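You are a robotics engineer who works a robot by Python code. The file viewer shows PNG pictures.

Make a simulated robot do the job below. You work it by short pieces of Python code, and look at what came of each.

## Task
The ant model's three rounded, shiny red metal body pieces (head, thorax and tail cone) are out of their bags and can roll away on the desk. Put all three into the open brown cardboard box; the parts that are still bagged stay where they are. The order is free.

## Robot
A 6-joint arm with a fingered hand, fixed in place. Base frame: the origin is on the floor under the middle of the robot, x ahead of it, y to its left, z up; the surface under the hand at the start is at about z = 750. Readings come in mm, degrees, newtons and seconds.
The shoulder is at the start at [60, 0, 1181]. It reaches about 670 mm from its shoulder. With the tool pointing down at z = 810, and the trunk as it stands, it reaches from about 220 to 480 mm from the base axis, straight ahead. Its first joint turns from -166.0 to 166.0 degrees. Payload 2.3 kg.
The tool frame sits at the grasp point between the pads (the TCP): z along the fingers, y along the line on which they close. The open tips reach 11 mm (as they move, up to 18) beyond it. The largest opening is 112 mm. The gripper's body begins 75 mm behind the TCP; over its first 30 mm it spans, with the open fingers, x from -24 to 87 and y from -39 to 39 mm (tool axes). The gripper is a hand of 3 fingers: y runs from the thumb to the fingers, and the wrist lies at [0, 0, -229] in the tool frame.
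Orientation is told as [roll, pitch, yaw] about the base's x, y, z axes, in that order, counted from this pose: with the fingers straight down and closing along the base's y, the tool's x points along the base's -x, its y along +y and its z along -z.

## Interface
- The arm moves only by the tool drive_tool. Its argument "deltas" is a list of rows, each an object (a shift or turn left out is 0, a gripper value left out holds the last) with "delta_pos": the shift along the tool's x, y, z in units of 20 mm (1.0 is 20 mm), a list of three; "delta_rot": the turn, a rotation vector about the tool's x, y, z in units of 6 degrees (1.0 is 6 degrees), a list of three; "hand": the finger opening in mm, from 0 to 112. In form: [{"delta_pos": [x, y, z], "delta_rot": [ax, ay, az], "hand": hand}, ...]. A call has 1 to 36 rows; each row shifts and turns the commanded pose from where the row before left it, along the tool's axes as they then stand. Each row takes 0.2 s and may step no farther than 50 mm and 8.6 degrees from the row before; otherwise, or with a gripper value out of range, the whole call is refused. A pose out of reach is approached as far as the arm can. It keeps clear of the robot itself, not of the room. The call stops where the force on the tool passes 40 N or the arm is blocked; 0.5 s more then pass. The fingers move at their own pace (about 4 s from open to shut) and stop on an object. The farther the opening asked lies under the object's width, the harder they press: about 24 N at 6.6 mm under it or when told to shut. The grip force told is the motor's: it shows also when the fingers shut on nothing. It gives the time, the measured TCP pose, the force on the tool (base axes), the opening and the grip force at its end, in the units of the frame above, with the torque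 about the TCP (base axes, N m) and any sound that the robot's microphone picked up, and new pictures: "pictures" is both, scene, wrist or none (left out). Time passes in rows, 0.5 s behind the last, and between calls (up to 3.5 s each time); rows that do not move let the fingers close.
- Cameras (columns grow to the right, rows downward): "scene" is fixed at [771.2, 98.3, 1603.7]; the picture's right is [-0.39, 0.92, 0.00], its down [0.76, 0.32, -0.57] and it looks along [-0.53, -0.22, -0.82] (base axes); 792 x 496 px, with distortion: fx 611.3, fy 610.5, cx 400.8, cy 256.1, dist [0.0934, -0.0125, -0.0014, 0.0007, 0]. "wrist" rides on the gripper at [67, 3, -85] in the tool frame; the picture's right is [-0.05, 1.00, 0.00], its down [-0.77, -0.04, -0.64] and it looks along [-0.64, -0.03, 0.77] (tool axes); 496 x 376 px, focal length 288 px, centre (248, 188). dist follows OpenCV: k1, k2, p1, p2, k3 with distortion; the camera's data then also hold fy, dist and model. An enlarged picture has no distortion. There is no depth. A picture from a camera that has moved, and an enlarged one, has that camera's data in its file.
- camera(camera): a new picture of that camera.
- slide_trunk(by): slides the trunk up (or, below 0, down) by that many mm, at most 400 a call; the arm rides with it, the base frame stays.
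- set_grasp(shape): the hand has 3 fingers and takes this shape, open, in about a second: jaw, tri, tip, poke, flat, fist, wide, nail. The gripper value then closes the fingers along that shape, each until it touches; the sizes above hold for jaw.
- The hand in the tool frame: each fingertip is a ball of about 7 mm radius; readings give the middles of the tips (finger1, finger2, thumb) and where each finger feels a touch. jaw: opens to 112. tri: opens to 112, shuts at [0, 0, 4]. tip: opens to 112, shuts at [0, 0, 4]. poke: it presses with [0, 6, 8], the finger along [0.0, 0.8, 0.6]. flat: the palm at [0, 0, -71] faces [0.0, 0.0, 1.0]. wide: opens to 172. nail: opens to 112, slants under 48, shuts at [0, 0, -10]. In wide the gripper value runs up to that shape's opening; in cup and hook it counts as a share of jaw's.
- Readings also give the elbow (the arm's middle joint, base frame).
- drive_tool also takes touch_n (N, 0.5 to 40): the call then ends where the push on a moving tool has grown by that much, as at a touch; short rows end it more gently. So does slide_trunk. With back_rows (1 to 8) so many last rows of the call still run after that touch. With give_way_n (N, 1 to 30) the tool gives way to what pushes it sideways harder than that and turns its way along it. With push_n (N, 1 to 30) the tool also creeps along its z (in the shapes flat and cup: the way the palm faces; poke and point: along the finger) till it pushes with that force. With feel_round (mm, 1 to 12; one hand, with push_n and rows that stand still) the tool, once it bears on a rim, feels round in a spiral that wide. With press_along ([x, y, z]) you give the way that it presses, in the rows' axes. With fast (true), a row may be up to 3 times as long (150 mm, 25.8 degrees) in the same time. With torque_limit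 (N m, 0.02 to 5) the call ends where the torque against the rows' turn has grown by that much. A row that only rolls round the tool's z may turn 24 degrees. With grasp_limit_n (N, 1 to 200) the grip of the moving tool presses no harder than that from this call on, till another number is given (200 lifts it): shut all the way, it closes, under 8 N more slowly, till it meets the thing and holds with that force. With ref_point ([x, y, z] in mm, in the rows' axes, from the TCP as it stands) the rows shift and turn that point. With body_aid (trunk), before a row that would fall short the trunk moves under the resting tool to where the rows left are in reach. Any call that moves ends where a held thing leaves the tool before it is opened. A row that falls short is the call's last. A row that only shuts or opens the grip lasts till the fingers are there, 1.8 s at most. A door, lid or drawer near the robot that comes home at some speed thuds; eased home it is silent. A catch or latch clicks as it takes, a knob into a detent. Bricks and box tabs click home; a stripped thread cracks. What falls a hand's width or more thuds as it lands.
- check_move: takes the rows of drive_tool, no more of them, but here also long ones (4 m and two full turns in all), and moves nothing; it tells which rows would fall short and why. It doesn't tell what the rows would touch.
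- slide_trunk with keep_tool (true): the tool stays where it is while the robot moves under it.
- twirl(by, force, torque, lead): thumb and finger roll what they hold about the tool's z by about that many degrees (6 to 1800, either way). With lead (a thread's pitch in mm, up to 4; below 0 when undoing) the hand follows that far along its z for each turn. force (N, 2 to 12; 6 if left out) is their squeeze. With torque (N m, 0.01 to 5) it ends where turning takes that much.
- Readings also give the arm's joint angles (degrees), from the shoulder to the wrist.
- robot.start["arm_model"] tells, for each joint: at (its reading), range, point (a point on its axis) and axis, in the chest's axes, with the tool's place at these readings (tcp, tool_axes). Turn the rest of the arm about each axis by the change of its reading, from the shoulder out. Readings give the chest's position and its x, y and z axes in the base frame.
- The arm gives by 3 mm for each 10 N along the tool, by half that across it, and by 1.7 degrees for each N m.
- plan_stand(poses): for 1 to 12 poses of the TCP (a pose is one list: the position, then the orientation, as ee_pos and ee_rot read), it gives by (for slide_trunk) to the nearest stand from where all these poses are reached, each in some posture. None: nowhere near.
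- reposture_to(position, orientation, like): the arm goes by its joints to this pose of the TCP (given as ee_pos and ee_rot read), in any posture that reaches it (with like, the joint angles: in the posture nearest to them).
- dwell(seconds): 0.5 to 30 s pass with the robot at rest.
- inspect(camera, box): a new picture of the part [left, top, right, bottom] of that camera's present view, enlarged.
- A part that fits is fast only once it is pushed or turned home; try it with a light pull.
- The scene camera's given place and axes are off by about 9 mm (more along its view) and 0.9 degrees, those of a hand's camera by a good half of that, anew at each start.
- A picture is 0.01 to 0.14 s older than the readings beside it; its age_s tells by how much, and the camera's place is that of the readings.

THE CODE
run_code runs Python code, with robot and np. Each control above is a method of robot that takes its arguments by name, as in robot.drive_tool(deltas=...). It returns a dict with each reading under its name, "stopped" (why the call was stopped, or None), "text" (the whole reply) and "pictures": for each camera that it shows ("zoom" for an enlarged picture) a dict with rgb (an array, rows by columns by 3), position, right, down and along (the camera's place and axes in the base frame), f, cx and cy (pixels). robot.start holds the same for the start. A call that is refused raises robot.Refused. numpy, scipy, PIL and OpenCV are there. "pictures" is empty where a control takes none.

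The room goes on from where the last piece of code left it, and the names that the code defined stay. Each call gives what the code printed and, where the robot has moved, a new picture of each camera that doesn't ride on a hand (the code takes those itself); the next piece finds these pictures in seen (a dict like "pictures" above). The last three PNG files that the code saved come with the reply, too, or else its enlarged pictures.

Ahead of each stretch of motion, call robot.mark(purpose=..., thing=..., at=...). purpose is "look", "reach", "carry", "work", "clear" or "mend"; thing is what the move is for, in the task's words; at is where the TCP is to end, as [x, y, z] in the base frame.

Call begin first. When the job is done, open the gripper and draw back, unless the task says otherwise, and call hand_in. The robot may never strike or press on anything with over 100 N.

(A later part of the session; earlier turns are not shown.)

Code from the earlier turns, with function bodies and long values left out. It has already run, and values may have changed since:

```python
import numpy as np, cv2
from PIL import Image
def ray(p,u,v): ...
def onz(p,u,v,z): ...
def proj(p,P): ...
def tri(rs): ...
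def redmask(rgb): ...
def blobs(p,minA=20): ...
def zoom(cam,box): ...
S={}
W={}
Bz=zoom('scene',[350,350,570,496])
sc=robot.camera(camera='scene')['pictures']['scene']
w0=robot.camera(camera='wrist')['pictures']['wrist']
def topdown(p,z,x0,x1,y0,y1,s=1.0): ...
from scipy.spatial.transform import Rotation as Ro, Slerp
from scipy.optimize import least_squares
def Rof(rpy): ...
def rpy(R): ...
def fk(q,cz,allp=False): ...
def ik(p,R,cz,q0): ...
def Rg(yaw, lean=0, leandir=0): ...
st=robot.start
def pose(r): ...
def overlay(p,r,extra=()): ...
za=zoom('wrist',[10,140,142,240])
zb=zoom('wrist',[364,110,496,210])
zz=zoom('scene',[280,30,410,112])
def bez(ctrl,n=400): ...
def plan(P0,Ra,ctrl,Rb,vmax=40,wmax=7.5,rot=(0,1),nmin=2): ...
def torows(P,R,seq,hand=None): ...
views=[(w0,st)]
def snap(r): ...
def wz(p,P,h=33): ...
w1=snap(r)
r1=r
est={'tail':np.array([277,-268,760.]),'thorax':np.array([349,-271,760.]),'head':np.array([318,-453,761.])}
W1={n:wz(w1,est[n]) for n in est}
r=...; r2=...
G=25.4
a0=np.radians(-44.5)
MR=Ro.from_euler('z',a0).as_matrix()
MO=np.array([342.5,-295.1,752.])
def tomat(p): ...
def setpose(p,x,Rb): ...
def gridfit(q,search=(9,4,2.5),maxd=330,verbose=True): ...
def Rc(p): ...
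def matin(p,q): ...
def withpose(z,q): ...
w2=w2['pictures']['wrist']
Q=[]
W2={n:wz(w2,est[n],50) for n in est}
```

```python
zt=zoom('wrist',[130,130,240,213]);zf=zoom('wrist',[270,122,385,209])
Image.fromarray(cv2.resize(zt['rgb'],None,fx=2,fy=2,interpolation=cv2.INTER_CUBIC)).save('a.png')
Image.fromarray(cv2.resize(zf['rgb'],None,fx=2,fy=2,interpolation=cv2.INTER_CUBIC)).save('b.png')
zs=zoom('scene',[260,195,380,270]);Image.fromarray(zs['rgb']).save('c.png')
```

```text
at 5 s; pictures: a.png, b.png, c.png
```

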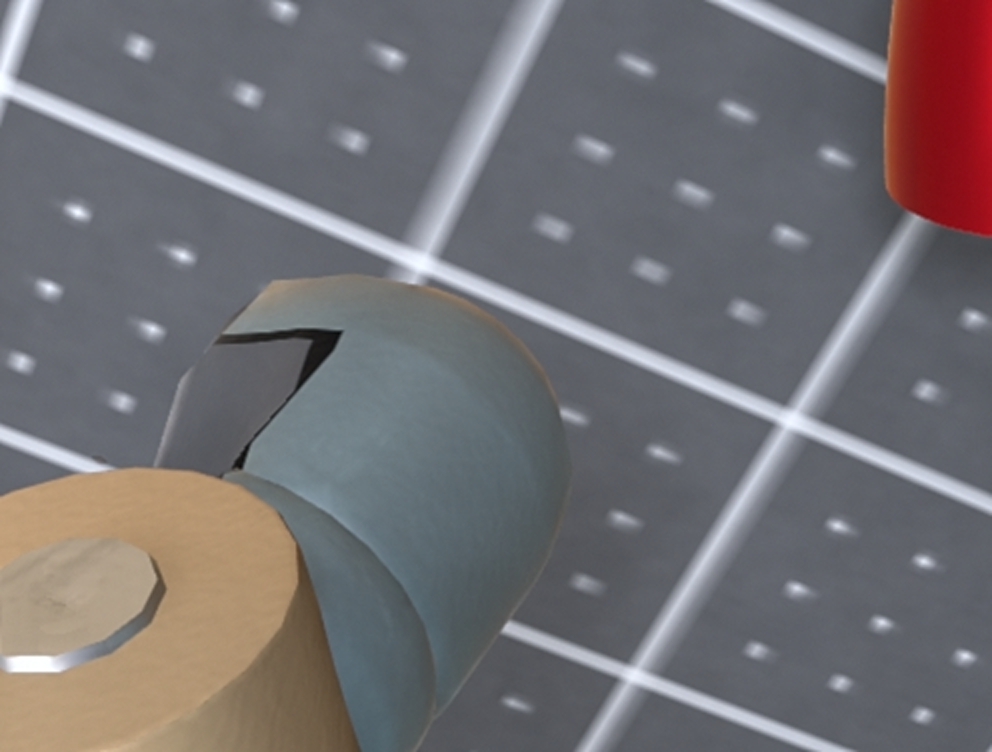

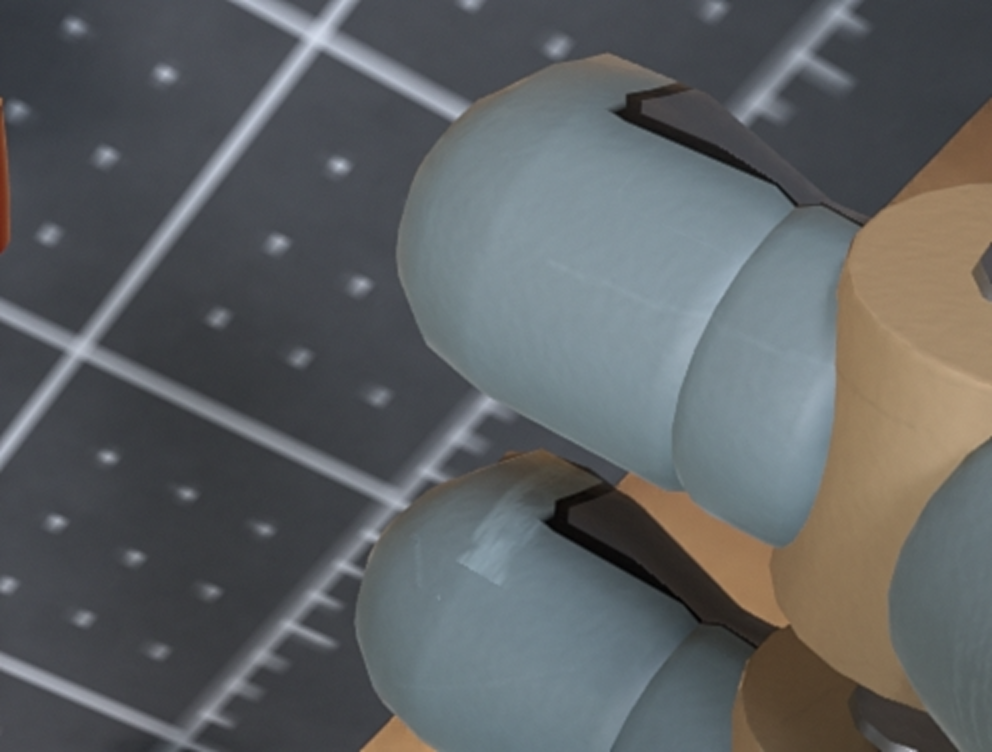

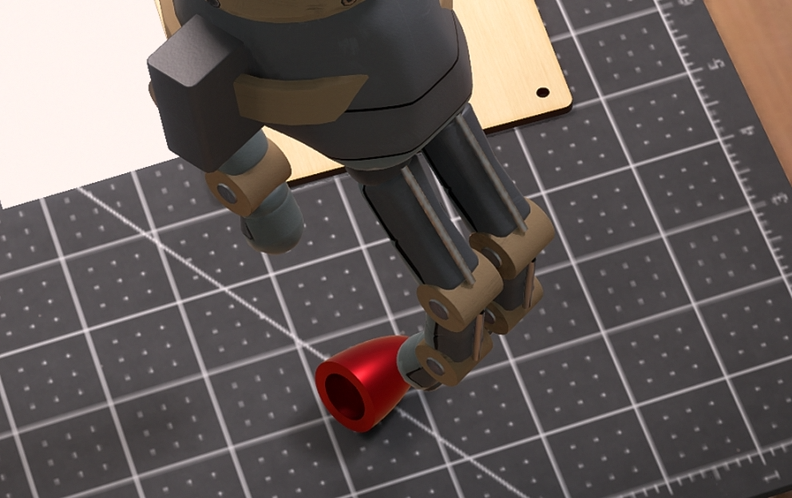

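```python
obs=[(0+2,withpose(zt,Q[2]),np.array([(357,274),(415,285),(470,303),(520,343),(553,395),(571,470),(557,540)])/2),
     (0,withpose(zf,Q[2]),np.array([(555,63),(480,98),(430,150),(405,200),(397,255),(425,342),(480,392)])/2),
     (1,withpose(zf,Q[2]),np.array([(500,460),(435,487),(380,540),(356,610),(372,685),(400,720)])/2),
     (2,withpose(zs,Q[3]),np.array([(303,222),(302,238),(292,249),(276,254),(260,250),(249,240)])),
     (1,withpose(zs,Q[3]),np.array([(407,338),(399,350),(397,363),(402,376),(412,385)]))]
P,R=pose(r2);Rm=MR.T@R
def f(x):
    out=[]
    for k,p,uv in obs:
        c=x[:3]+Rm@np.array(r2['fingertips'][k])
        for u,v in uv:
            o,d=ray(p,u,v);out.append(np.linalg.norm(np.cross(c-o,d))-(x[3] if k==2 else x[4]))
    return np.array(out)
res=least_squares(f,np.r_[MR.T@(P-MO),7,7]);print(res.x,res.fun)
MO2=P-MR@res.x[:3];print('mat origin',MO2)
matp={'tail':np.array([-64.38,-27.15,8.09]),'thorax':np.array([-10.87,21.22,7.39]),'head':np.array([95.36,-129.23,8.78])}
for n in matp:print(n,MO2+MR@matp[n])
# tail ends
zc=withpose(zoom('wrist',[140,70,370,244]),Q[2])
print('tip',MO2+MR@onz(zc,236,51,6),'base L/R',MO2+MR@onz(zc,190,172,10),MO2+MR@onz(zc,283,172,10))
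print('cam in tool',Rm.T@(Q[2]['position']-res.x[:3]))
```

```text
[-66.94 -27.53  53.06   6.81   6.48] [ 0.43 -0.13 -0.22 -0.34 -0.31  0.05  0.44  1.01  0.56  0.22  0.06 -0.08 -0.25 -0.31  0.08 -0.51 -0.68 -0.49 -0.18 -0.06 -0.09 -0.11 -0.39 -0.31
  0.15  0.81  0.15 -0.1   0.    0.14  0.42]
mat origin [ 343.54 -297.58  752.44]
tail [ 278.59 -271.82  760.53]
thorax [ 350.66 -274.83  759.83]
head [ 320.98 -456.6   761.22]
tip [ 262.89 -267.27  758.44] base L/R [ 285.95 -284.46  762.44] [ 291.67 -263.86  762.44]
cam in tool [ 63.64   0.79 -78.7 ]
at 5 s; pictures: 053_zoom.png
```

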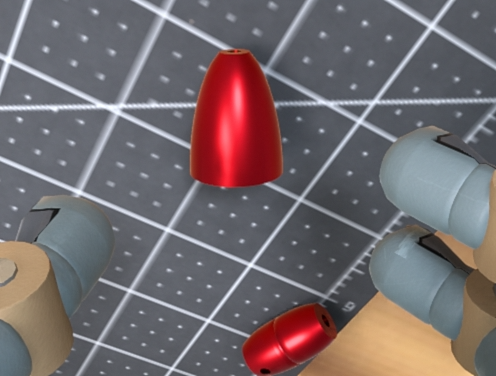

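```python
camT=Rm.T@(Q[2]['position']-res.x[:3]);camR=Rm.T@Rc(Q[2])
def wcal(p,r):
    P,R=pose(r);q=dict(p);q['position']=P+R@camT;q['right'],q['down'],q['along']=(R@camR).T;return q
def scal(p):
    q=dict(p);q['position']=MO2+MR@Q[3]['position'];q['right'],q['down'],q['along']=(MR@Rc(Q[3])).T;return q
def brief(r): print({k:r[k] for k in r if k not in('text','pictures','chest axes','elbow','trunk travel left (down, up)')})
T=[277.3,-271.3,764.8]
robot.mark(purpose='reach',thing='tail cone',at=T)
P,R=pose(r)
r=robot.drive_tool(deltas=torows(P,R,plan(P,R,[T],Rg(-13.5),vmax=12),36),touch_n=3);brief(r)
if r['stopped'] is None and np.linalg.norm(np.array(r['ee_pos'])-T)<2:
    r=robot.drive_tool(deltas=[{'hand':0}],grasp_limit_n=8);brief(r)
Image.fromarray(zoom('wrist',[140,90,370,264])['rgb']).save('a.png')
Image.fromarray(zoom('scene',[260,205,380,280])['rgb']).save('b.png')
for z in (785,790,795):print(z,[onz(scal(Bz),u,v,z).round(0) for u,v in [(122,185),(497,55),(630,326),(230,478)]])
print([onz(scal(Bz),u,v,750).round(0) for u,v in [(124,224),(488,94),(615,360)]])
```

```text
{'stopped': None, 't': 6.9, 'ee_pos': [276.9, -270.6, 766.4], 'ee_rot': [-0.1, 0.3, -13.3], 'wrist_force': [-0.6, 0.1, 0.2], 'ft_torque': [0.01, 0.04, -0.03], 'finger_gap': 35.2, 'grasp_force': 0.0, 'shape': 'jaw', 'fingertips': [[9.4, 25.1, 4.7], [-9.9, 25.3, 4.7], [0.2, -25.1, 3.3]], 'joint angles': [51.1, 54.0, 0.0, 91.1, -10.9, 40.8, -137.9], "joints allow a turn about the tool's z of": [310.0, -30.0], 'chest position': [-0.5, -0.3, 1040.1]}
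{'stopped': None, 't': 8.5, 'ee_pos': [277.0, -270.6, 766.5], 'ee_rot': [-0.1, 0.3, -13.3], 'wrist_force': [-0.1, 1.1, 0.1], 'mean force': [-0.19, 0.02, 0.1], 'ft_torque': [0.01, 0.01, -0.02], 'finger_gap': 12.7, 'grasp_force': 8.4, 'shape': 'jaw', 'fingertips': [[10.2, 12.3, 3.8], [-10.1, 14.4, 4.5], [0.3, -14.4, 3.1]], 'touch': [[8.2, 7.2, 4.6], [-9.2, 10.2, 3.9], [-1.9, -8.8, 3.6]], 'joint angles': [51.1, 54.0, 0.0, 91.1, -10.9, 40.8, -137.9], "joints allow a turn about the tool's z of": [310.0, -30.0], 'chest position': [-0.5, -0.3, 1040.1]}
785 [array([488., -51., 785.]), array([370.,  70., 785.]), array([459., 156., 785.]), array([576.,  36., 785.])]
790 [array([490., -50., 790.]), array([373.,  70., 790.]), array([461., 156., 790.]), array([578.,  36., 790.])]
795 [array([491., -49., 795.]), array([375.,  70., 795.]), array([463., 156., 795.]), array([579.,  36., 795.])]
[array([491., -50., 750.]), array([372.,  70., 750.]), array([461., 157., 750.])]
at 9 s; pictures: scene, a.png, b.png
```

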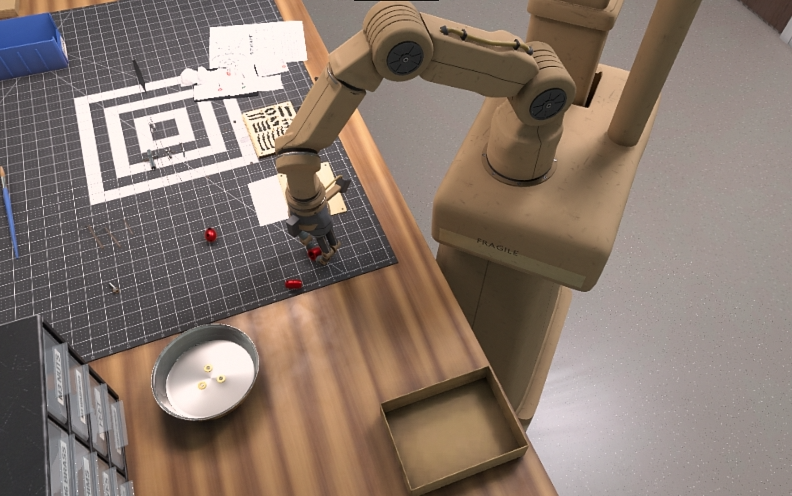

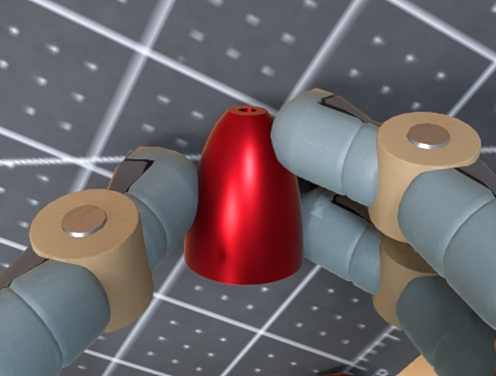

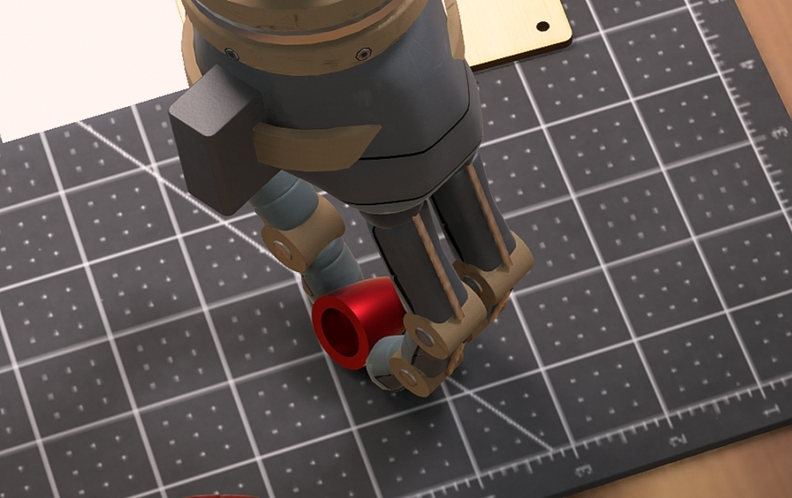

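```python
BC=np.array([475.5,53]);BU=np.array([-.698,.716]);BV=np.array([.716,.698])
hp=np.array([[x,y,z] for x in(-17,17) for (yy,z) in((25,11),(42,-10),(52,-40)) for y in(-yy,0,yy)]+[[87,y,-75] for y in(-39,0,39)]+[[0,0,16]],float)
def boxclear(seq):
    m=1e9
    for (p0,R0_),(p1,R1) in zip(seq[:-1],seq[1:]):
        for t in np.linspace(0,1,6):
            X=(p0+hp@R0_.T)*(1-t)+(p1+hp@R1.T)*t
            u=np.abs((X[:,:2]-BC)@BU)-84;v=np.abs((X[:,:2]-BC)@BV)-61.5
            dh=np.where((u<0)&(v<0),-np.maximum(u,v),np.hypot(np.maximum(u,0),np.maximum(v,0)))
            m=min(m,np.hypot(dh,np.maximum(X[:,2]-790,0)).min())
    return m
def arc(P,T,h): return [[P[0],P[1],h-20],[P[0],P[1],h],[T[0],T[1],h],[T[0],T[1],h],list(T)]
T=np.r_[BC+42*BU,780]
P,R=pose(r)
seq=plan(P,R,arc(P,T,865),Rg(-46),rot=(.08,.85));rows=torows(P,R,seq)
cm=robot.check_move(deltas=rows)['text'];print(len(rows),boxclear(seq),cm)
if 'every row is in reach' in cm and boxclear(seq)>12:
    robot.mark(purpose='carry',thing='tail cone',at=[T[0],T[1],766])
    r=robot.drive_tool(deltas=rows);brief(r)
    Image.fromarray(snap(r)['rgb']).save('a.png')
    Image.fromarray(zoom('scene',[350,350,570,496])['rgb']).save('b.png')
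```

```text
15 19.423104350248558 every row is in reach
fingertips at the last pose, as now bent (base frame): [[448.0, 97.0, 775.0], [464.0, 85.0, 774.0], [437.0, 73.0, 776.0]]
{'stopped': None, 't': 12.0, 'ee_pos': [446.9, 82.9, 779.4], 'ee_rot': [-0.1, -0.2, -46.3], 'wrist_force': [0.3, -0.1, -0.4], 'ft_torque': [0.01, -0.01, 0.02], 'finger_gap': 12.5, 'grasp_force': 7.9, 'shape': 'jaw', 'fingertips': [[10.2, 12.3, 3.8], [-10.1, 14.4, 4.5], [0.3, -14.4, 3.1]], 'touch': [[8.0, 6.7, 5.1], [-8.9, 9.1, 4.4], [-1.7, -8.2, 4.3]], 'joint angles': [-12.0, 61.6, 0.0, 69.0, -15.6, 57.6, -46.9], "joints allow a turn about the tool's z of": [220.0, -120.0], 'chest position': [-0.7, 1.1, 1041.1]}
at 12 s; pictures: scene, a.png, b.png
```

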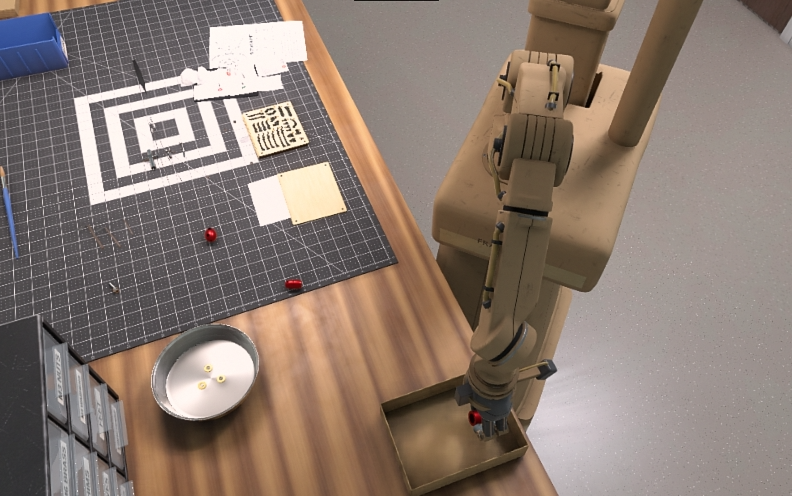

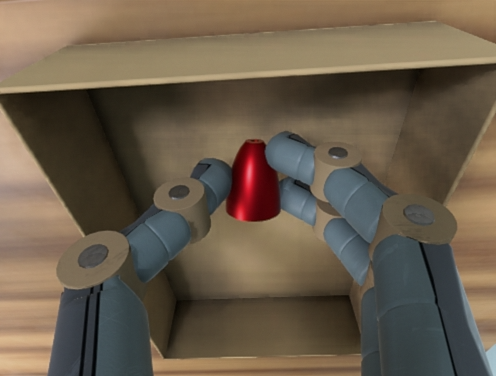

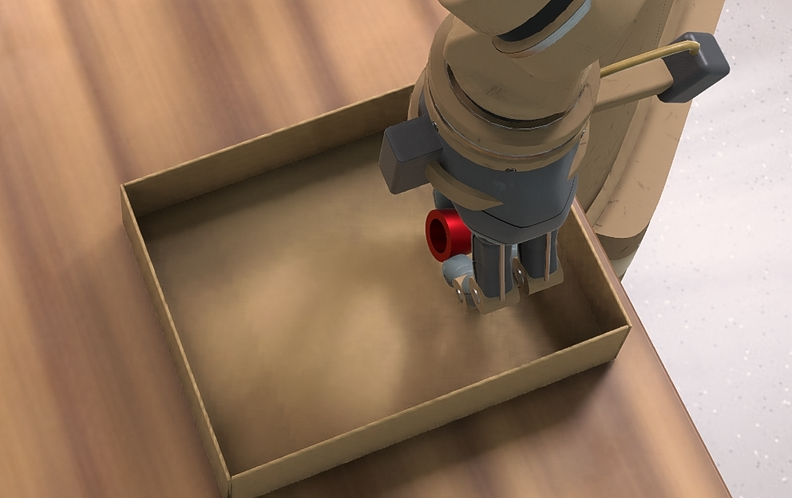

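```python
wc=wcal(*views[-1])
print('floor corner',tri([ray(wc,176,300),ray(scal(Bz),133,222)]), 'rim A',tri([ray(wc,163,358),ray(scal(Bz),122,185)]))
for z in(750,752,754):print(z,(onz(wc,414,70,z)-onz(wc,91,90,z))[:2]@BV)
P,R=pose(r)
T=np.r_[P[:2],765.5]
r=robot.drive_tool(deltas=torows(P,R,plan(P,R,[T],R,vmax=4)),touch_n=1.5);brief(r)
if r['ee_pos'][2]<769:
    robot.mark(purpose='clear',thing='tail cone',at=r['ee_pos'])
    r=robot.drive_tool(deltas=[{'hand':34}]);brief(r)
Image.fromarray(snap(r)['rgb']).save('a.png')
```

```text
floor corner (array([490.05, -46.18, 753.81]), [0.3, 0.3]) rim A (array([490.41, -49.94, 789.98]), [0.8, 0.8])
750 120.44820670893206
752 118.21509967247293
754 115.9819926360139
{'stopped': None, 't': 13.5, 'ee_pos': [446.0, 81.6, 764.8], 'ee_rot': [-0.1, -0.3, -46.3], 'wrist_force': [-0.6, 0.2, -0.7], 'ft_torque': [0.0, 0.01, 0.03], 'finger_gap': 12.4, 'grasp_force': 7.9, 'shape': 'jaw', 'fingertips': [[10.0, 12.6, 4.5], [-10.1, 14.4, 4.5], [0.3, -14.4, 3.1]], 'touch': [[8.0, 6.9, 6.3], [-9.2, 10.4, 3.8], [-2.3, -8.9, 4.7]], 'joint angles': [-12.0, 64.0, 0.0, 68.4, -15.0, 55.4, -46.2], "joints allow a turn about the tool's z of": [220.0, -120.0], 'chest position': [-0.7, 1.1, 1041.1]}
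{'stopped': None, 't': 14.9, 'ee_pos': [445.9, 81.6, 764.9], 'ee_rot': [-0.1, -0.2, -46.3], 'wrist_force': [0.2, -0.6, -0.8], 'mean force': [-0.21, -0.13, -0.18], 'ft_torque': [0.01, -0.01, -0.01], 'finger_gap': 33.6, 'grasp_force': 0.1, 'shape': 'jaw', 'fingertips': [[10.5, 24.4, 5.1], [-10.7, 24.2, 3.7], [0.3, -24.5, 4.2]], 'joint angles': [-12.0, 64.0, 0.0, 68.4, -15.0, 55.5, -46.2], "joints allow a turn about the tool's z of": [220.0, -120.0], 'chest position': [-0.7, 1.1, 1041.1]}
at 15 s; pictures: scene, a.png
```

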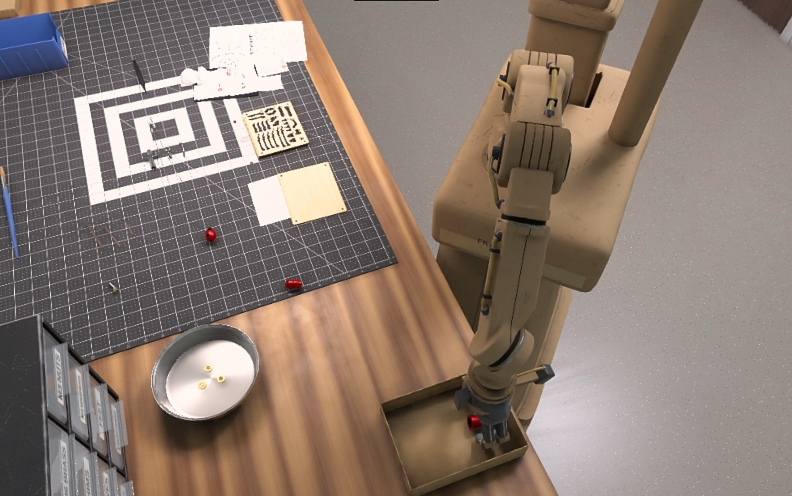

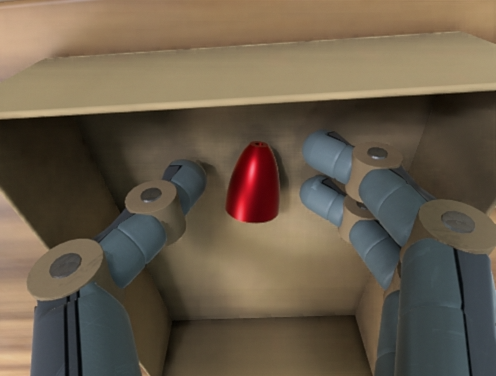

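```python
a=onz(scal(S['thorax']),481,250,760);b=onz(scal(S['thorax']),323,248,760)
yawT=np.degrees(np.arctan2(*(b-a)[1::-1]));print(a,b,yawT,np.linalg.norm(b-a))
zz=zoom('scene',[253,259,333,309]);print(blobs(zz)[0][:2])
T=np.array([350.7,-274.8,790])
P,R=pose(r)
seq=plan(P,R,[[P[0],P[1],855],[P[0],P[1],875],[T[0],T[1],865],[T[0],T[1],840],T],Rg(yawT),rot=(.15,.9));rows=torows(P,R,seq)
cm=robot.check_move(deltas=rows)['text'];print(len(rows),boxclear(seq),cm)
if 'every row is in reach' in cm and boxclear(seq)>12:
    robot.mark(purpose='reach',thing='thorax',at=[T[0],T[1],765])
    r=robot.drive_tool(deltas=rows);brief(r)
    w3=snap(r);r3=r
    MO=MO2.copy()
    p=wcal(w3,r);q3=gridfit(tomat(p));o,Rr=matin(p,q3);print(o,Ro.from_matrix(Rr).as_euler('xyz',degrees=True))
    for n in('thorax','head'):print(n,o+Rr@matp[n])
    Image.fromarray(overlay(p,r,[o+Rr@matp[n] for n in('thorax','head')])).save('a.png')
    W3={n:wz(p,o+Rr@matp[n],40) for n in('thorax','head')}
    Image.fromarray(np.hstack([W3[n]['rgb'] for n in W3])).save('b.png')
```

```text
[ 345.21 -262.89  760.  ] [ 355.61 -287.11  760.  ] -66.75917513898658 26.359068379717147
(400.7486387157835, 250.265090895682)
15 17.76878257500272 every row is in reach
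fingertips at the last pose, as now bent (base frame): [[371.0, -256.0, 784.0], [379.0, -274.0, 785.0], [331.0, -284.0, 785.0]]
{'stopped': None, 't': 18.2, 'ee_pos': [352.6, -274.4, 789.7], 'ee_rot': [0.3, 0.1, -66.6], 'wrist_force': [0.7, 0.2, -0.1], 'ft_torque': [0.0, -0.03, 0.02], 'finger_gap': 33.3, 'grasp_force': 0.1, 'shape': 'jaw', 'fingertips': [[10.5, 24.4, 5.1], [-10.7, 24.2, 3.7], [0.3, -24.5, 4.2]], 'joint angles': [43.3, 61.5, 0.0, 66.3, -16.0, 61.2, -83.4], "joints allow a turn about the tool's z of": [250.0, -90.0], 'chest position': [-0.7, 0.4, 1042.5]}
pts 54 med res 0.04
[ 343.63 -298.23  753.17] [  0.09  -0.1  -44.45]
thorax [ 350.72 -275.46  760.58]
head [ 321.18 -457.26  761.91]
at 18 s; pictures: scene, a.png, b.png
```

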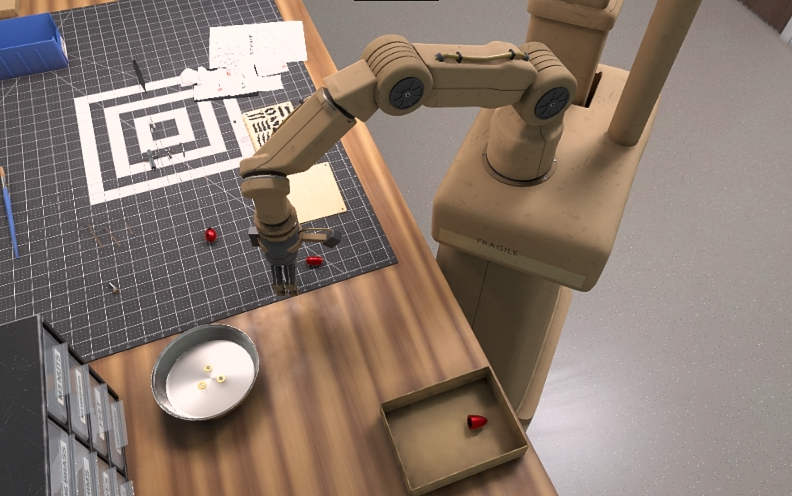

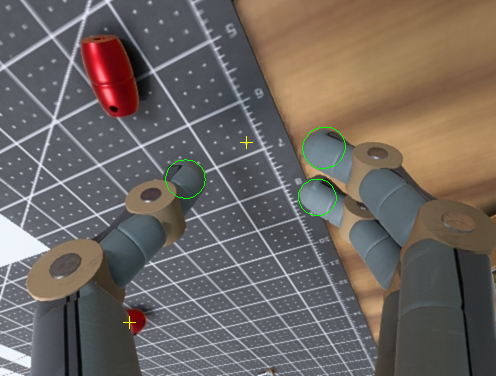

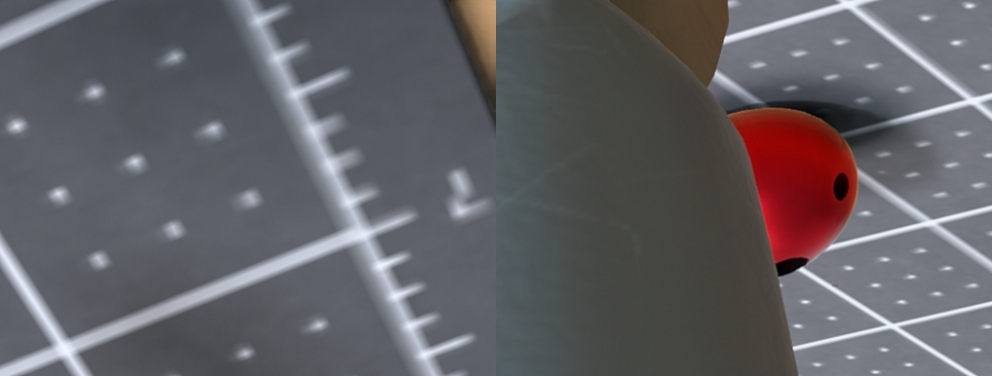

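```python
def wq(p,q,o,Rr):
    z=dict(p);z['position']=o+Rr@q['position'];z['right'],z['down'],z['along']=(Rr@Rc(q)).T;return z
print(r['text'])
for k in range(2):
    zs_=wq(zoom('scene',[274,236,354,286]),Q[3],o,Rr);zw_=wq(zoom('wrist',[40,22,180,128]),q3,o,Rr)
    bs=blobs(zs_)[0];bw=blobs(zw_)[0]
    print(bs[:3],bw[:3],tri([ray(zs_,bs[0]+.5,bs[1]+.5),ray(zw_,bw[0]+.5,bw[1]+.5)]),onz(zs_,bs[0]+.5,bs[1]+.5,760.6))
zh=zoom('scene',[171,210,251,260]);print('head',blobs(zh)[0][:3])
Image.fromarray(zs_['rgb']).save('a.png');Image.fromarray(cv2.resize(zw_['rgb'],None,fx=2,fy=2)).save('b.png')
```

```text
t: 18.2
ee_pos: [352.6, -274.4, 789.7]
ee_rot: [0.3, 0.1, -66.6]
wrist_force: [0.7, 0.2, -0.1]
ft_torque: [0.0, -0.03, 0.02]
finger_gap: 33.3
grasp_force: 0.1
shape: jaw
fingertips: [[10.5, 24.4, 5.1], [-10.7, 24.2, 3.7], [0.3, -24.5, 4.2]]
joint angles: [43.3, 61.5, 0.0, 66.3, -16.0, 61.2, -83.4]
elbow: [218.4, -146.7, 1124.9]
joints allow a turn about the tool's z of: [250.0, -90.0]
trunk travel left (down, up): [-396.0, 194.0]
chest position: [-0.7, 0.4, 1042.5]
chest axes: [[1.0, 0.0, 0.0003], [0.0, 1.0, -0.0002], [-0.0003, 0.0002, 1.0]]
(397.35635579687, 244.88335728734162, 12524.0) (250.7707688724756, 190.16710749575805, 40076.0) (array([ 293.5 , -268.55,  757.59]), [0.5, 0.5]) [ 295.05 -267.7   760.6 ]
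(397.35866512253233, 244.86544733304046, 12520.5) (251.15545624400343, 191.51962244777727, 39606.0) (array([ 293.65, -268.47,  757.9 ]), [0.4, 0.4]) [ 295.04 -267.7   760.6 ]
head (389.2643007994195, 248.88932509296328, 12863.5)
at 18 s; pictures: a.png, b.png
```

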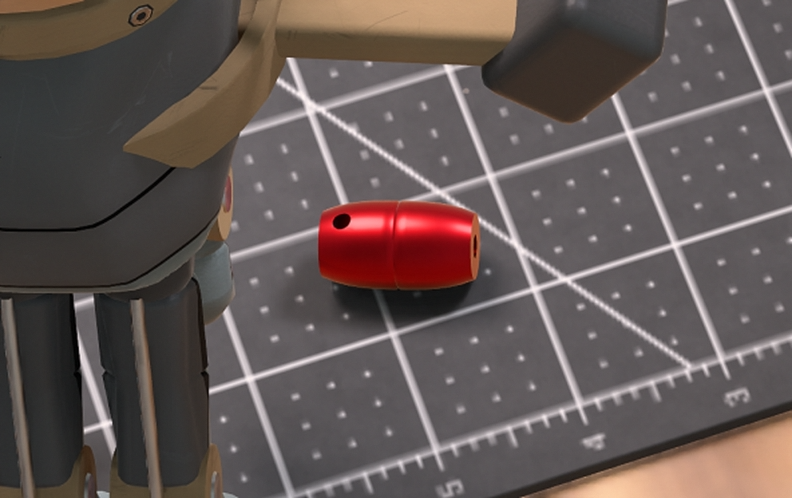

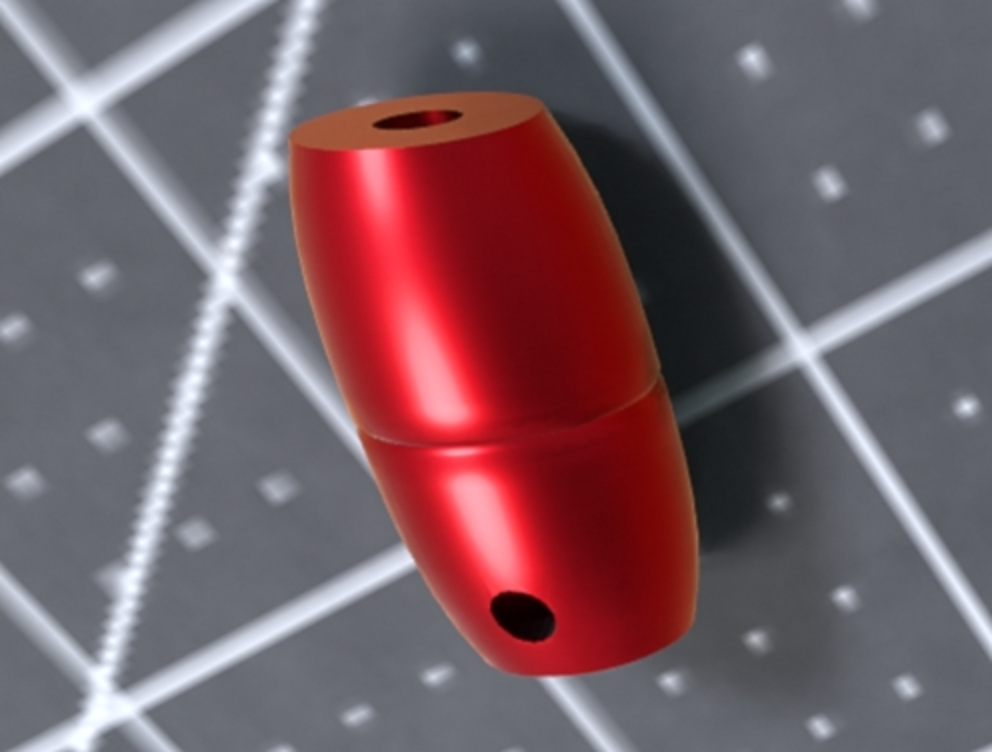

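```python
e,err=tri([ray(zs_,476,246.5),ray(zw_,209,60)]);c=e+13*np.array([np.cos(np.radians(yawT)),np.sin(np.radians(yawT)),0]);print(e,err,c)
T=np.array([295.0,-267.7,783])
robot.mark(purpose='reach',thing='thorax',at=[T[0],T[1],765.5])
P,R=pose(r)
seq=plan(P,R,[[330,-272,797],[T[0],T[1],800],T],Rg(yawT),vmax=20)
r=robot.drive_tool(deltas=torows(P,R,seq));brief(r)
p=wcal(snap(r),r);q=gridfit(tomat(p));o,Rr=matin(p,q);print(o)
zw_=wcal(zoom('wrist',[170,80,330,201]),r);b=blobs(zw_)[0];c=onz(zw_,b[0]+.5,b[1]+.5,o[2]+7.4);print('thorax',c)
Image.fromarray(overlay(p,r,[[295,-267.7,o[2]+7.4]])).save('a.png')
if np.linalg.norm(c[:2]-T[:2])<3:
    T[2]=o[2]+12.3
    P,R=pose(r)
    r=robot.drive_tool(deltas=torows(P,R,plan(P,R,[T],Rg(yawT),vmax=5),28),touch_n=2.5);brief(r)
    zw_=wcal(zoom('wrist',[170,110,330,231]),r);b=blobs(zw_)[0];c=onz(zw_,b[0]+.5,b[1]+.5,o[2]+7.4);P,R=pose(r);ct=R.T@(c-P);print('in tool',ct)
    if r['stopped'] is None and abs(ct[0])<3.5 and abs(ct[1])<3 and ct[2]<6.2:
        r=robot.drive_tool(deltas=[{'hand':0}],grasp_limit_n=8);brief(r)
    Image.fromarray(zoom('wrist',[140,90,370,264])['rgb']).save('b.png')
```

```text
[ 290.06 -255.11  761.11] [0.0, 0.0] [ 295.19 -267.06  761.11]
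{'stopped': None, 't': 19.8, 'ee_pos': [294.6, -269.1, 782.9], 'ee_rot': [0.0, -0.2, -66.6], 'wrist_force': [0.2, -0.1, -0.1], 'ft_torque': [0.0, 0.04, 0.02], 'finger_gap': 33.3, 'grasp_force': 0.1, 'shape': 'jaw', 'fingertips': [[10.5, 24.4, 5.1], [-10.7, 24.2, 3.7], [0.3, -24.5, 4.2]], 'joint angles': [48.7, 52.6, 0.0, 88.4, -11.8, 45.3, -83.9], "joints allow a turn about the tool's z of": [250.0, -90.0], 'chest position': [-0.9, 0.4, 1042.5]}
pts 60 med res 0.06
[ 343.22 -298.11  753.84]
thorax [ 286.88 -265.14  761.24]
at 20 s; pictures: scene, a.png
```

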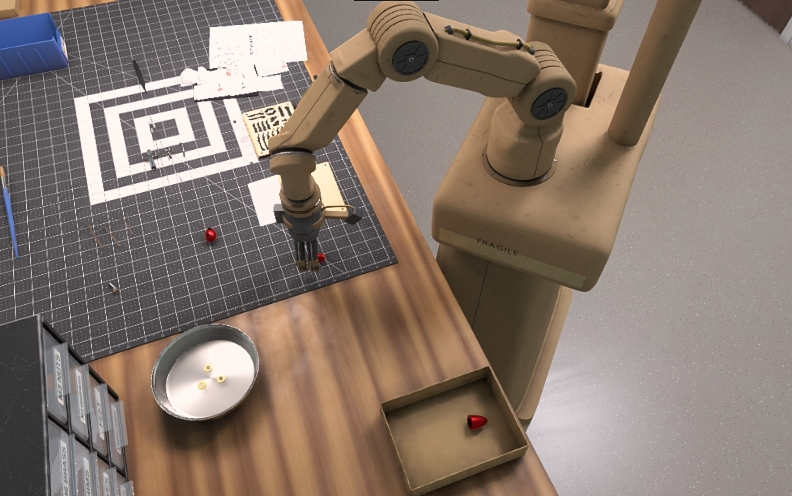

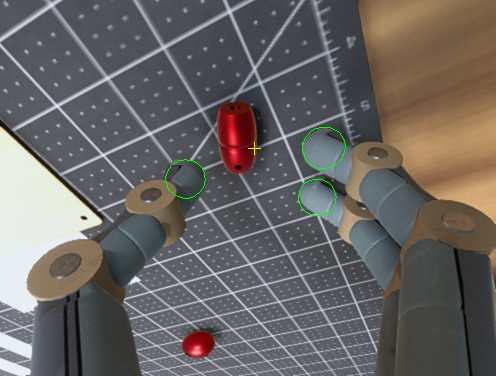

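```python
def thor(r):
    zw_=wcal(zoom('wrist',[160,80,320,201]),r);b=blobs(zw_)[0];return onz(zw_,b[0]+.5,b[1]+.5,o[2]+7.4),zw_
print(thor(r)[0])
r=robot.dwell(seconds=0.5);brief(r)
c,zw_=thor(r);print(c)
Image.fromarray(cv2.resize(zw_['rgb'],None,fx=2,fy=2)).save('a.png')
H4=withpose(zoom('wrist',[165,319,231,369]),q);Image.fromarray(H4['rgb']).save('b.png')
```

```text
[ 286.88 -265.14  761.24]
{'stopped': None, 't': 20.3, 'ee_pos': [294.7, -269.0, 782.9], 'ee_rot': [0.0, -0.2, -66.6], 'wrist_force': [0.9, -0.1, 0.9], 'mean force': [-0.08, -0.13, 0.18], 'ft_torque': [-0.03, 0.0, 0.02], 'finger_gap': 33.3, 'grasp_force': 0.0, 'shape': 'jaw', 'fingertips': [[10.5, 24.4, 5.1], [-10.7, 24.2, 3.7], [0.3, -24.5, 4.2]], 'joint angles': [48.7, 52.6, 0.0, 88.3, -11.9, 45.4, -83.8], 'chest position': [-0.9, 0.4, 1042.5]}
[ 286.91 -265.11  761.24]
at 20 s; pictures: scene, a.png, b.png
```

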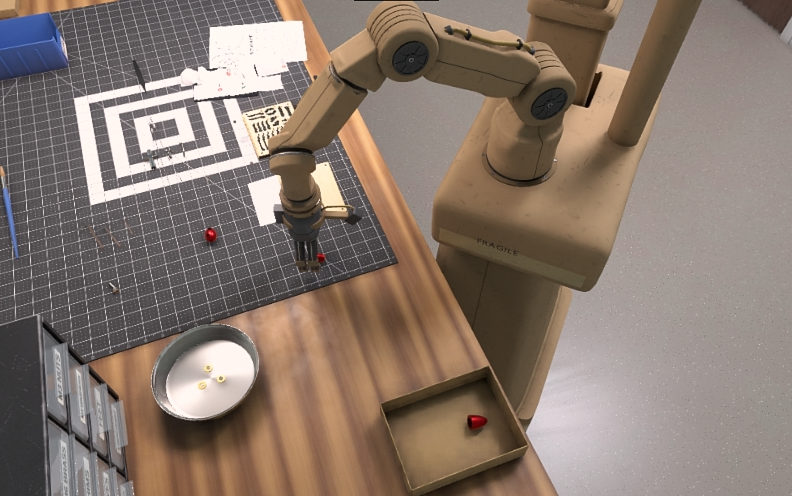

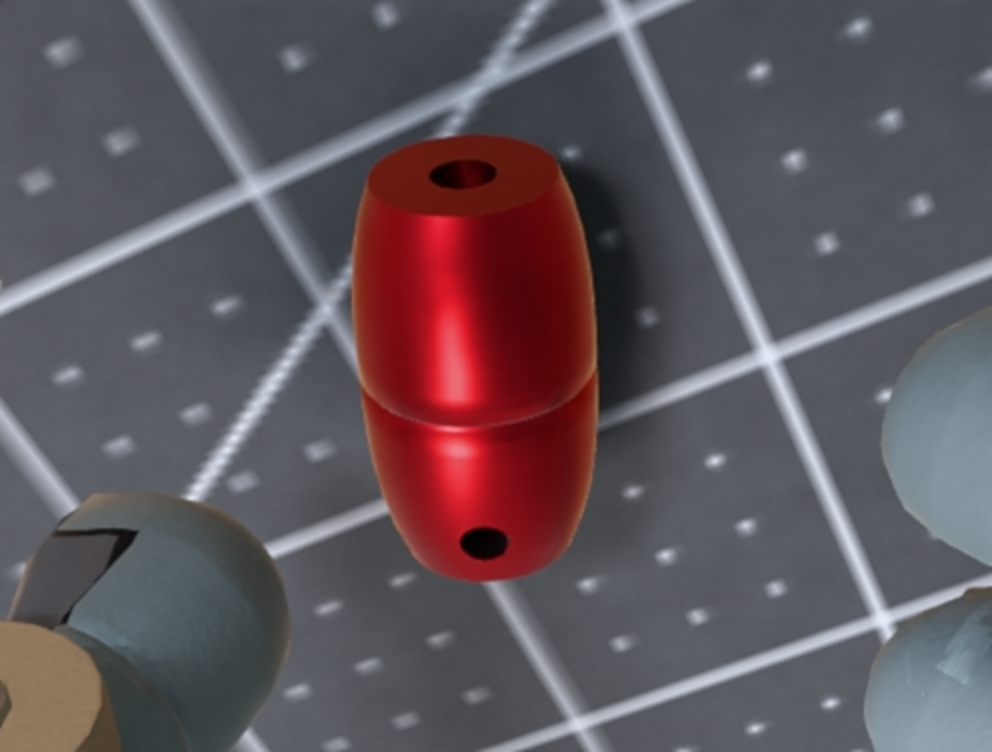

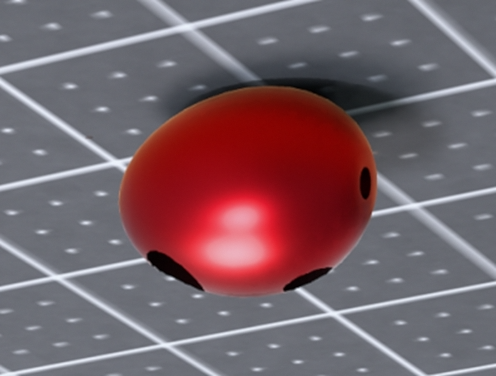

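```python
e=onz(zw_,231.5,87,o[2]+7.9);c2=e+13*np.array([np.cos(np.radians(yawT)),np.sin(np.radians(yawT)),0]);print(c2)
T=np.r_[(c2[:2]*2+c[:2])/3,o[2]+12.0];print(T)
robot.mark(purpose='reach',thing='thorax',at=T.tolist())
P,R=pose(r)
r=robot.drive_tool(deltas=torows(P,R,plan(P,R,[[T[0],T[1],780],T],Rg(yawT),vmax=5)),touch_n=2.5);brief(r)
zw_=wcal(zoom('wrist',[170,110,330,231]),r);b=blobs(zw_)[0];c=onz(zw_,b[0]+.5,b[1]+.5,o[2]+7.4);P,R=pose(r);ct=R.T@(c-P);print('in tool',ct)
if r['stopped'] is None and abs(ct[0]-1)<3 and abs(ct[1])<3 and ct[2]<6.2:
    r=robot.drive_tool(deltas=[{'hand':0}],grasp_limit_n=8);brief(r)
Image.fromarray(zoom('wrist',[140,90,370,264])['rgb']).save('b.png')
```

```text
[ 287.23 -265.78  761.74]
[ 287.12 -265.56  765.84]
{'stopped': None, 't': 21.9, 'ee_pos': [286.6, -264.4, 766.1], 'ee_rot': [0.0, -0.2, -67.1], 'wrist_force': [0.4, 0.1, -0.5], 'ft_torque': [0.01, -0.01, -0.01], 'finger_gap': 33.3, 'grasp_force': 0.1, 'shape': 'jaw', 'fingertips': [[10.5, 24.4, 5.1], [-10.7, 24.2, 3.7], [0.3, -24.5, 4.2]], 'joint angles': [49.2, 54.2, 0.0, 91.0, -10.5, 40.5, -82.4], "joints allow a turn about the tool's z of": [250.0, -90.0], 'chest position': [-0.9, 0.4, 1042.5]}
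in tool [ 0.27 -0.14  4.86]
{'stopped': None, 't': 23.4, 'ee_pos': [286.7, -264.5, 766.2], 'ee_rot': [0.0, -0.2, -67.1], 'wrist_force': [0.2, 0.0, -0.4], 'mean force': [0.31, -0.18, 0.1], 'ft_torque': [0.0, -0.03, -0.01], 'finger_gap': 10.6, 'grasp_force': 7.4, 'shape': 'jaw', 'fingertips': [[9.9, 10.8, 3.8], [-9.9, 12.2, 3.9], [0.3, -13.0, 2.4]], 'touch': [[8.6, 6.3, 6.0], [-8.9, 7.7, 5.6], [-1.0, -8.2, 5.1]], 'joint angles': [49.2, 54.1, 0.0, 91.0, -10.5, 40.4, -82.5], "joints allow a turn about the tool's z of": [250.0, -90.0], 'chest position': [-1.0, 0.4, 1042.5]}
at 23 s; pictures: scene, b.png
```

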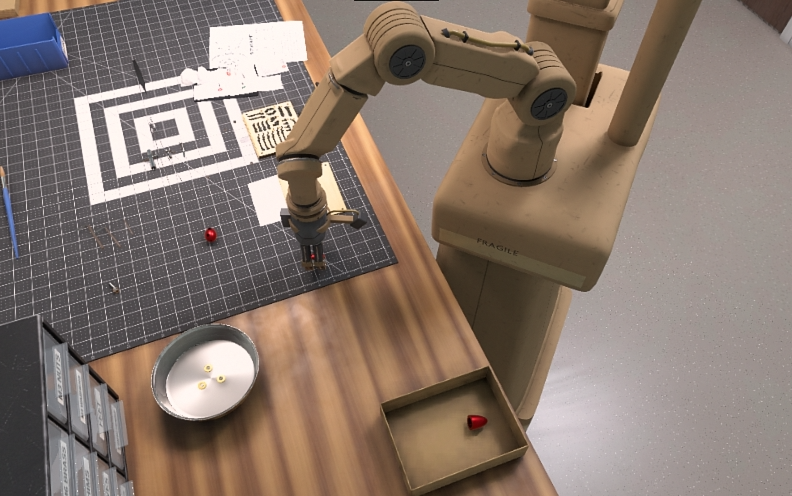

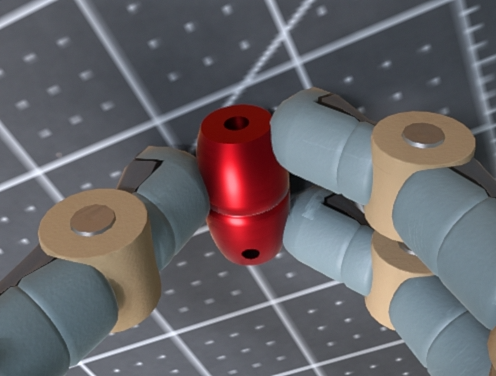

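```python
T=np.r_[BC-1*BU,775]
P,R=pose(r)
seq=plan(P,R,arc(P,T,865),Rg(-46),rot=(.08,.85),vmax=36);rows=torows(P,R,seq)
cm=robot.check_move(deltas=rows)['text'];print(len(rows),boxclear(seq),cm)
if 'every row is in reach' in cm and boxclear(seq)>12:
    robot.mark(purpose='carry',thing='thorax',at=[T[0],T[1],764])
    r=robot.drive_tool(deltas=rows);brief(r)
    a=snap(r)['rgb']
    if r['stopped'] is None and r['finger_gap']>6:
        P,R=pose(r)
        r=robot.drive_tool(deltas=torows(P,R,plan(P,R,[np.r_[P[:2],764]],R,vmax=4)),touch_n=1.5);brief(r)
        if r['ee_pos'][2]<767:
            robot.mark(purpose='clear',thing='thorax',at=r['ee_pos'])
            r=robot.drive_tool(deltas=[{'hand':30}]);brief(r)
    Image.fromarray(np.hstack([a,snap(r)['rgb']])).save('a.png')
```

```text
16 19.414002397140727 every row is in reach
fingertips at the last pose, as now bent (base frame): [[477.0, 68.0, 771.0], [492.0, 54.0, 771.0], [467.0, 44.0, 772.0]]
{'stopped': None, 't': 27.5, 'ee_pos': [476.1, 52.9, 775.4], 'ee_rot': [-0.1, 0.4, -45.8], 'wrist_force': [-0.9, -0.4, 0.6], 'ft_torque': [0.02, -0.03, -0.01], 'finger_gap': 10.9, 'grasp_force': 8.0, 'shape': 'jaw', 'fingertips': [[9.9, 10.8, 3.8], [-9.9, 12.2, 3.9], [0.3, -13.0, 2.4]], 'touch': [[7.7, 5.6, 6.3], [-9.6, 6.7, 5.1], [0.4, -8.1, 5.4]], 'joint angles': [-7.0, 70.4, 0.0, 51.5, -18.5, 68.7, -56.3], "joints allow a turn about the tool's z of": [220.0, -110.0], 'chest position': [-1.7, 1.7, 1041.0]}
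{'stopped': None, 't': 28.9, 'ee_pos': [477.2, 53.7, 764.9], 'ee_rot': [-0.1, 0.4, -45.8], 'wrist_force': [-0.8, 0.6, 1.1], 'ft_torque': [-0.02, 0.01, -0.01], 'finger_gap': 11.0, 'grasp_force': 7.7, 'shape': 'jaw', 'fingertips': [[9.9, 10.8, 3.8], [-9.9, 12.2, 3.9], [0.3, -13.0, 2.4]], 'touch': [[7.8, 6.1, 6.4], [-9.1, 7.5, 5.3], [-0.4, -8.7, 5.2]], 'joint angles': [-7.0, 72.5, 0.0, 49.9, -18.3, 68.0, -56.1], "joints allow a turn about the tool's z of": [220.0, -110.0], 'chest position': [-1.8, 1.7, 1041.0]}
{'stopped': None, 't': 30.6, 'ee_pos': [477.7, 53.3, 763.8], 'ee_rot': [-0.1, 0.4, -45.8], 'wrist_force': [0.0, 1.7, 0.6], 'mean force': [0.12, 0.03, 0.47], 'ft_torque': [-0.03, 0.0, -0.01], 'finger_gap': 30.0, 'grasp_force': 0.0, 'shape': 'jaw', 'fingertips': [[10.0, 21.5, 4.1], [-9.2, 20.6, 4.2], [0.0, -21.9, 4.0]], 'joint angles': [-7.0, 72.6, 0.0, 50.0, -18.2, 67.8, -56.0], "joints allow a turn about the tool's z of": [220.0, -110.0], 'chest position': [-1.7, 1.7, 1041.0]}
at 31 s; pictures: scene, a.png
```

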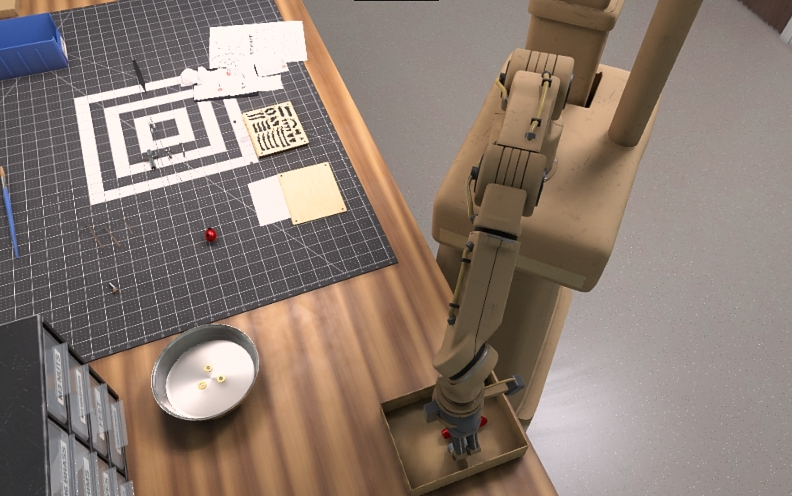

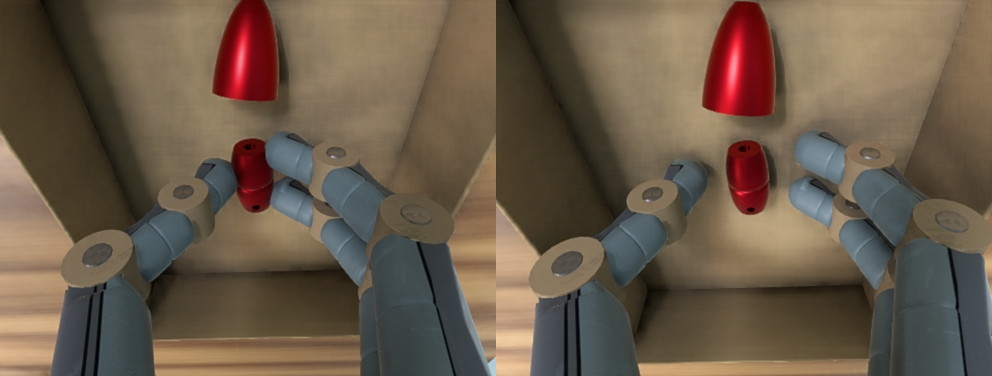

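```python
HV=[withpose(S['head'],Q[3]),withpose(W['head'],Q[0]),H4]
def hull(p):
    rgb=p['rgb'];m=redmask(rgb)
    m0=cv2.dilate(m,np.ones((25,25),np.uint8))
    m=((m>0)|((rgb.max(2)<22)&(m0>0)&(rgb[...,0]>=rgb[...,1]))).astype(np.uint8)
    m=cv2.morphologyEx(m,cv2.MORPH_CLOSE,np.ones((5,5),np.uint8))
    c=max(cv2.findContours(m,cv2.RETR_EXTERNAL,cv2.CHAIN_APPROX_NONE)[0],key=cv2.contourArea)
    return cv2.convexHull(c)[:,0]+.5
HR=[ray(p,u,v) for p in HV for u,v in hull(p)]
O=np.array([a for a,b in HR]);D=np.array([b for a,b in HR])
def fe(x):
    ax=np.array([np.cos(x[5])*np.cos(x[6]),np.sin(x[5])*np.cos(x[6]),np.sin(x[6])])
    A=np.eye(3)/x[4]+np.outer(ax,ax)*(1/x[3]-1/x[4])
    oo=(O-x[:3])@A;dd=D@A;dd/=np.linalg.norm(dd,axis=1)[:,None]
    return (np.linalg.norm(np.cross(oo,dd),axis=1)-1)*10
re=least_squares(fe,np.r_[matp['head'],13,10,np.radians(85),0]);print(re.x[:5],np.degrees(re.x[5:])+[-44.5,0],np.abs(re.fun).mean(),np.abs(re.fun).max())
def fe3(x):
    Rr_=Ro.from_euler('zyx',x[6:]).as_matrix();A=Rr_@np.diag(1/x[3:6])@Rr_.T
    oo=(O-x[:3])@A;dd=D@A;dd/=np.linalg.norm(dd,axis=1)[:,None]
    return (np.linalg.norm(np.cross(oo,dd),axis=1)-1)*10
re3=least_squares(fe3,np.r_[matp['head'],13,10,9,np.radians(85),0,0]);print(re3.x[:6],MR@Ro.from_euler('zyx',re3.x[6:]).as_matrix(),np.abs(re3.fun).mean(),np.abs(re3.fun).max())
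zh=zoom('scene',[186,219,236,251]);Image.fromarray(zh['rgb']).save('a.png')
for yaw in(-50,-60):
  for l in (22,24,26,28,30):
    for p_ in ([321,-457,767],[311,-445,800]):
        q_,e=ik(np.array(p_,float),Rg(yaw,l,yaw),1041,[60,60,0,60,-16,62,-120]);print(yaw,l,p_,q_,round(e,1))
```

```text
[  95.26 -129.06    8.98   14.25    9.79] [37.53  1.37] 0.1747097475494197 0.7061850952616688
[  95.26 -129.06    8.99   14.25    9.7    10.05] [[ 0.79 -0.59 -0.19]
 [ 0.62  0.77  0.18]
 [ 0.04 -0.26  0.97]] 0.17563448409920632 0.70129346094425
-50 22 [321, -457, 767] [  62.24   90.5     0.     15.57  -10.7    61.22 -121.37] 1.4
-50 22 [311, -445, 800] [  62.68   71.15    0.     47.27   -4.86   46.83 -119.62] 0.0
-50 24 [321, -457, 767] [  62.45   82.79    0.     32.65   -4.88   48.02 -119.74] 0.0
-50 24 [311, -445, 800] [  62.9    68.77    0.     53.27   -1.22   40.41 -119.82] 0.0
-50 26 [321, -457, 767] [  62.65   79.08    0.     41.59   -0.36   39.73 -119.84] 0.0
-50 26 [311, -445, 800] [  63.12   66.88    0.     58.35    2.76   34.58 -120.78] 0.0
-50 28 [321, -457, 767] [  62.87   76.64    0.     48.      4.28   33.03 -121.04] 0.0
-50 28 [311, -445, 800] [  63.35   65.36    0.     62.78    7.41   29.18 -122.71] 0.0
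-50 30 [321, -457, 767] [  63.08   74.84    0.     53.17    9.7    27.16 -123.54] 0.0
-50 30 [311, -445, 800] [  63.58   64.12    0.     66.73   13.22   24.16 -126.06] 0.0
-60 22 [321, -457, 767] [  60.31   90.49    0.     15.57  -16.13   60.68 -106.71] 0.1
-60 22 [311, -445, 800] [  60.68   70.39    0.     48.88  -11.24   44.97 -102.68] 0.0
-60 24 [321, -457, 767] [  60.32   81.44    0.     35.53  -11.54   45.32 -102.26] 0.0
-60 24 [311, -445, 800] [  60.7    68.06    0.     54.78   -9.31   38.42 -100.99] 0.0
-60 26 [321, -457, 767] [  60.32   78.09    0.     43.75   -9.25   37.25 -100.11] 0.0
-60 26 [311, -445, 800] [ 60.71  66.21   0.    59.82  -7.53  32.37 -99.52] 0.0
-60 28 [321, -457, 767] [ 60.33  75.77   0.    49.91  -7.33  30.42 -98.38] 0.0
-60 28 [311, -445, 800] [ 60.72  64.69   0.    64.24  -5.82  26.64 -98.24] 0.0
-60 30 [321, -457, 767] [ 60.33  74.04   0.    54.98  -5.58  24.22 -96.9 ] 0.0
-60 30 [311, -445, 800] [ 60.73  63.46   0.    68.2   -4.08  21.16 -97.15] 0.0
at 31 s; pictures: a.png
```

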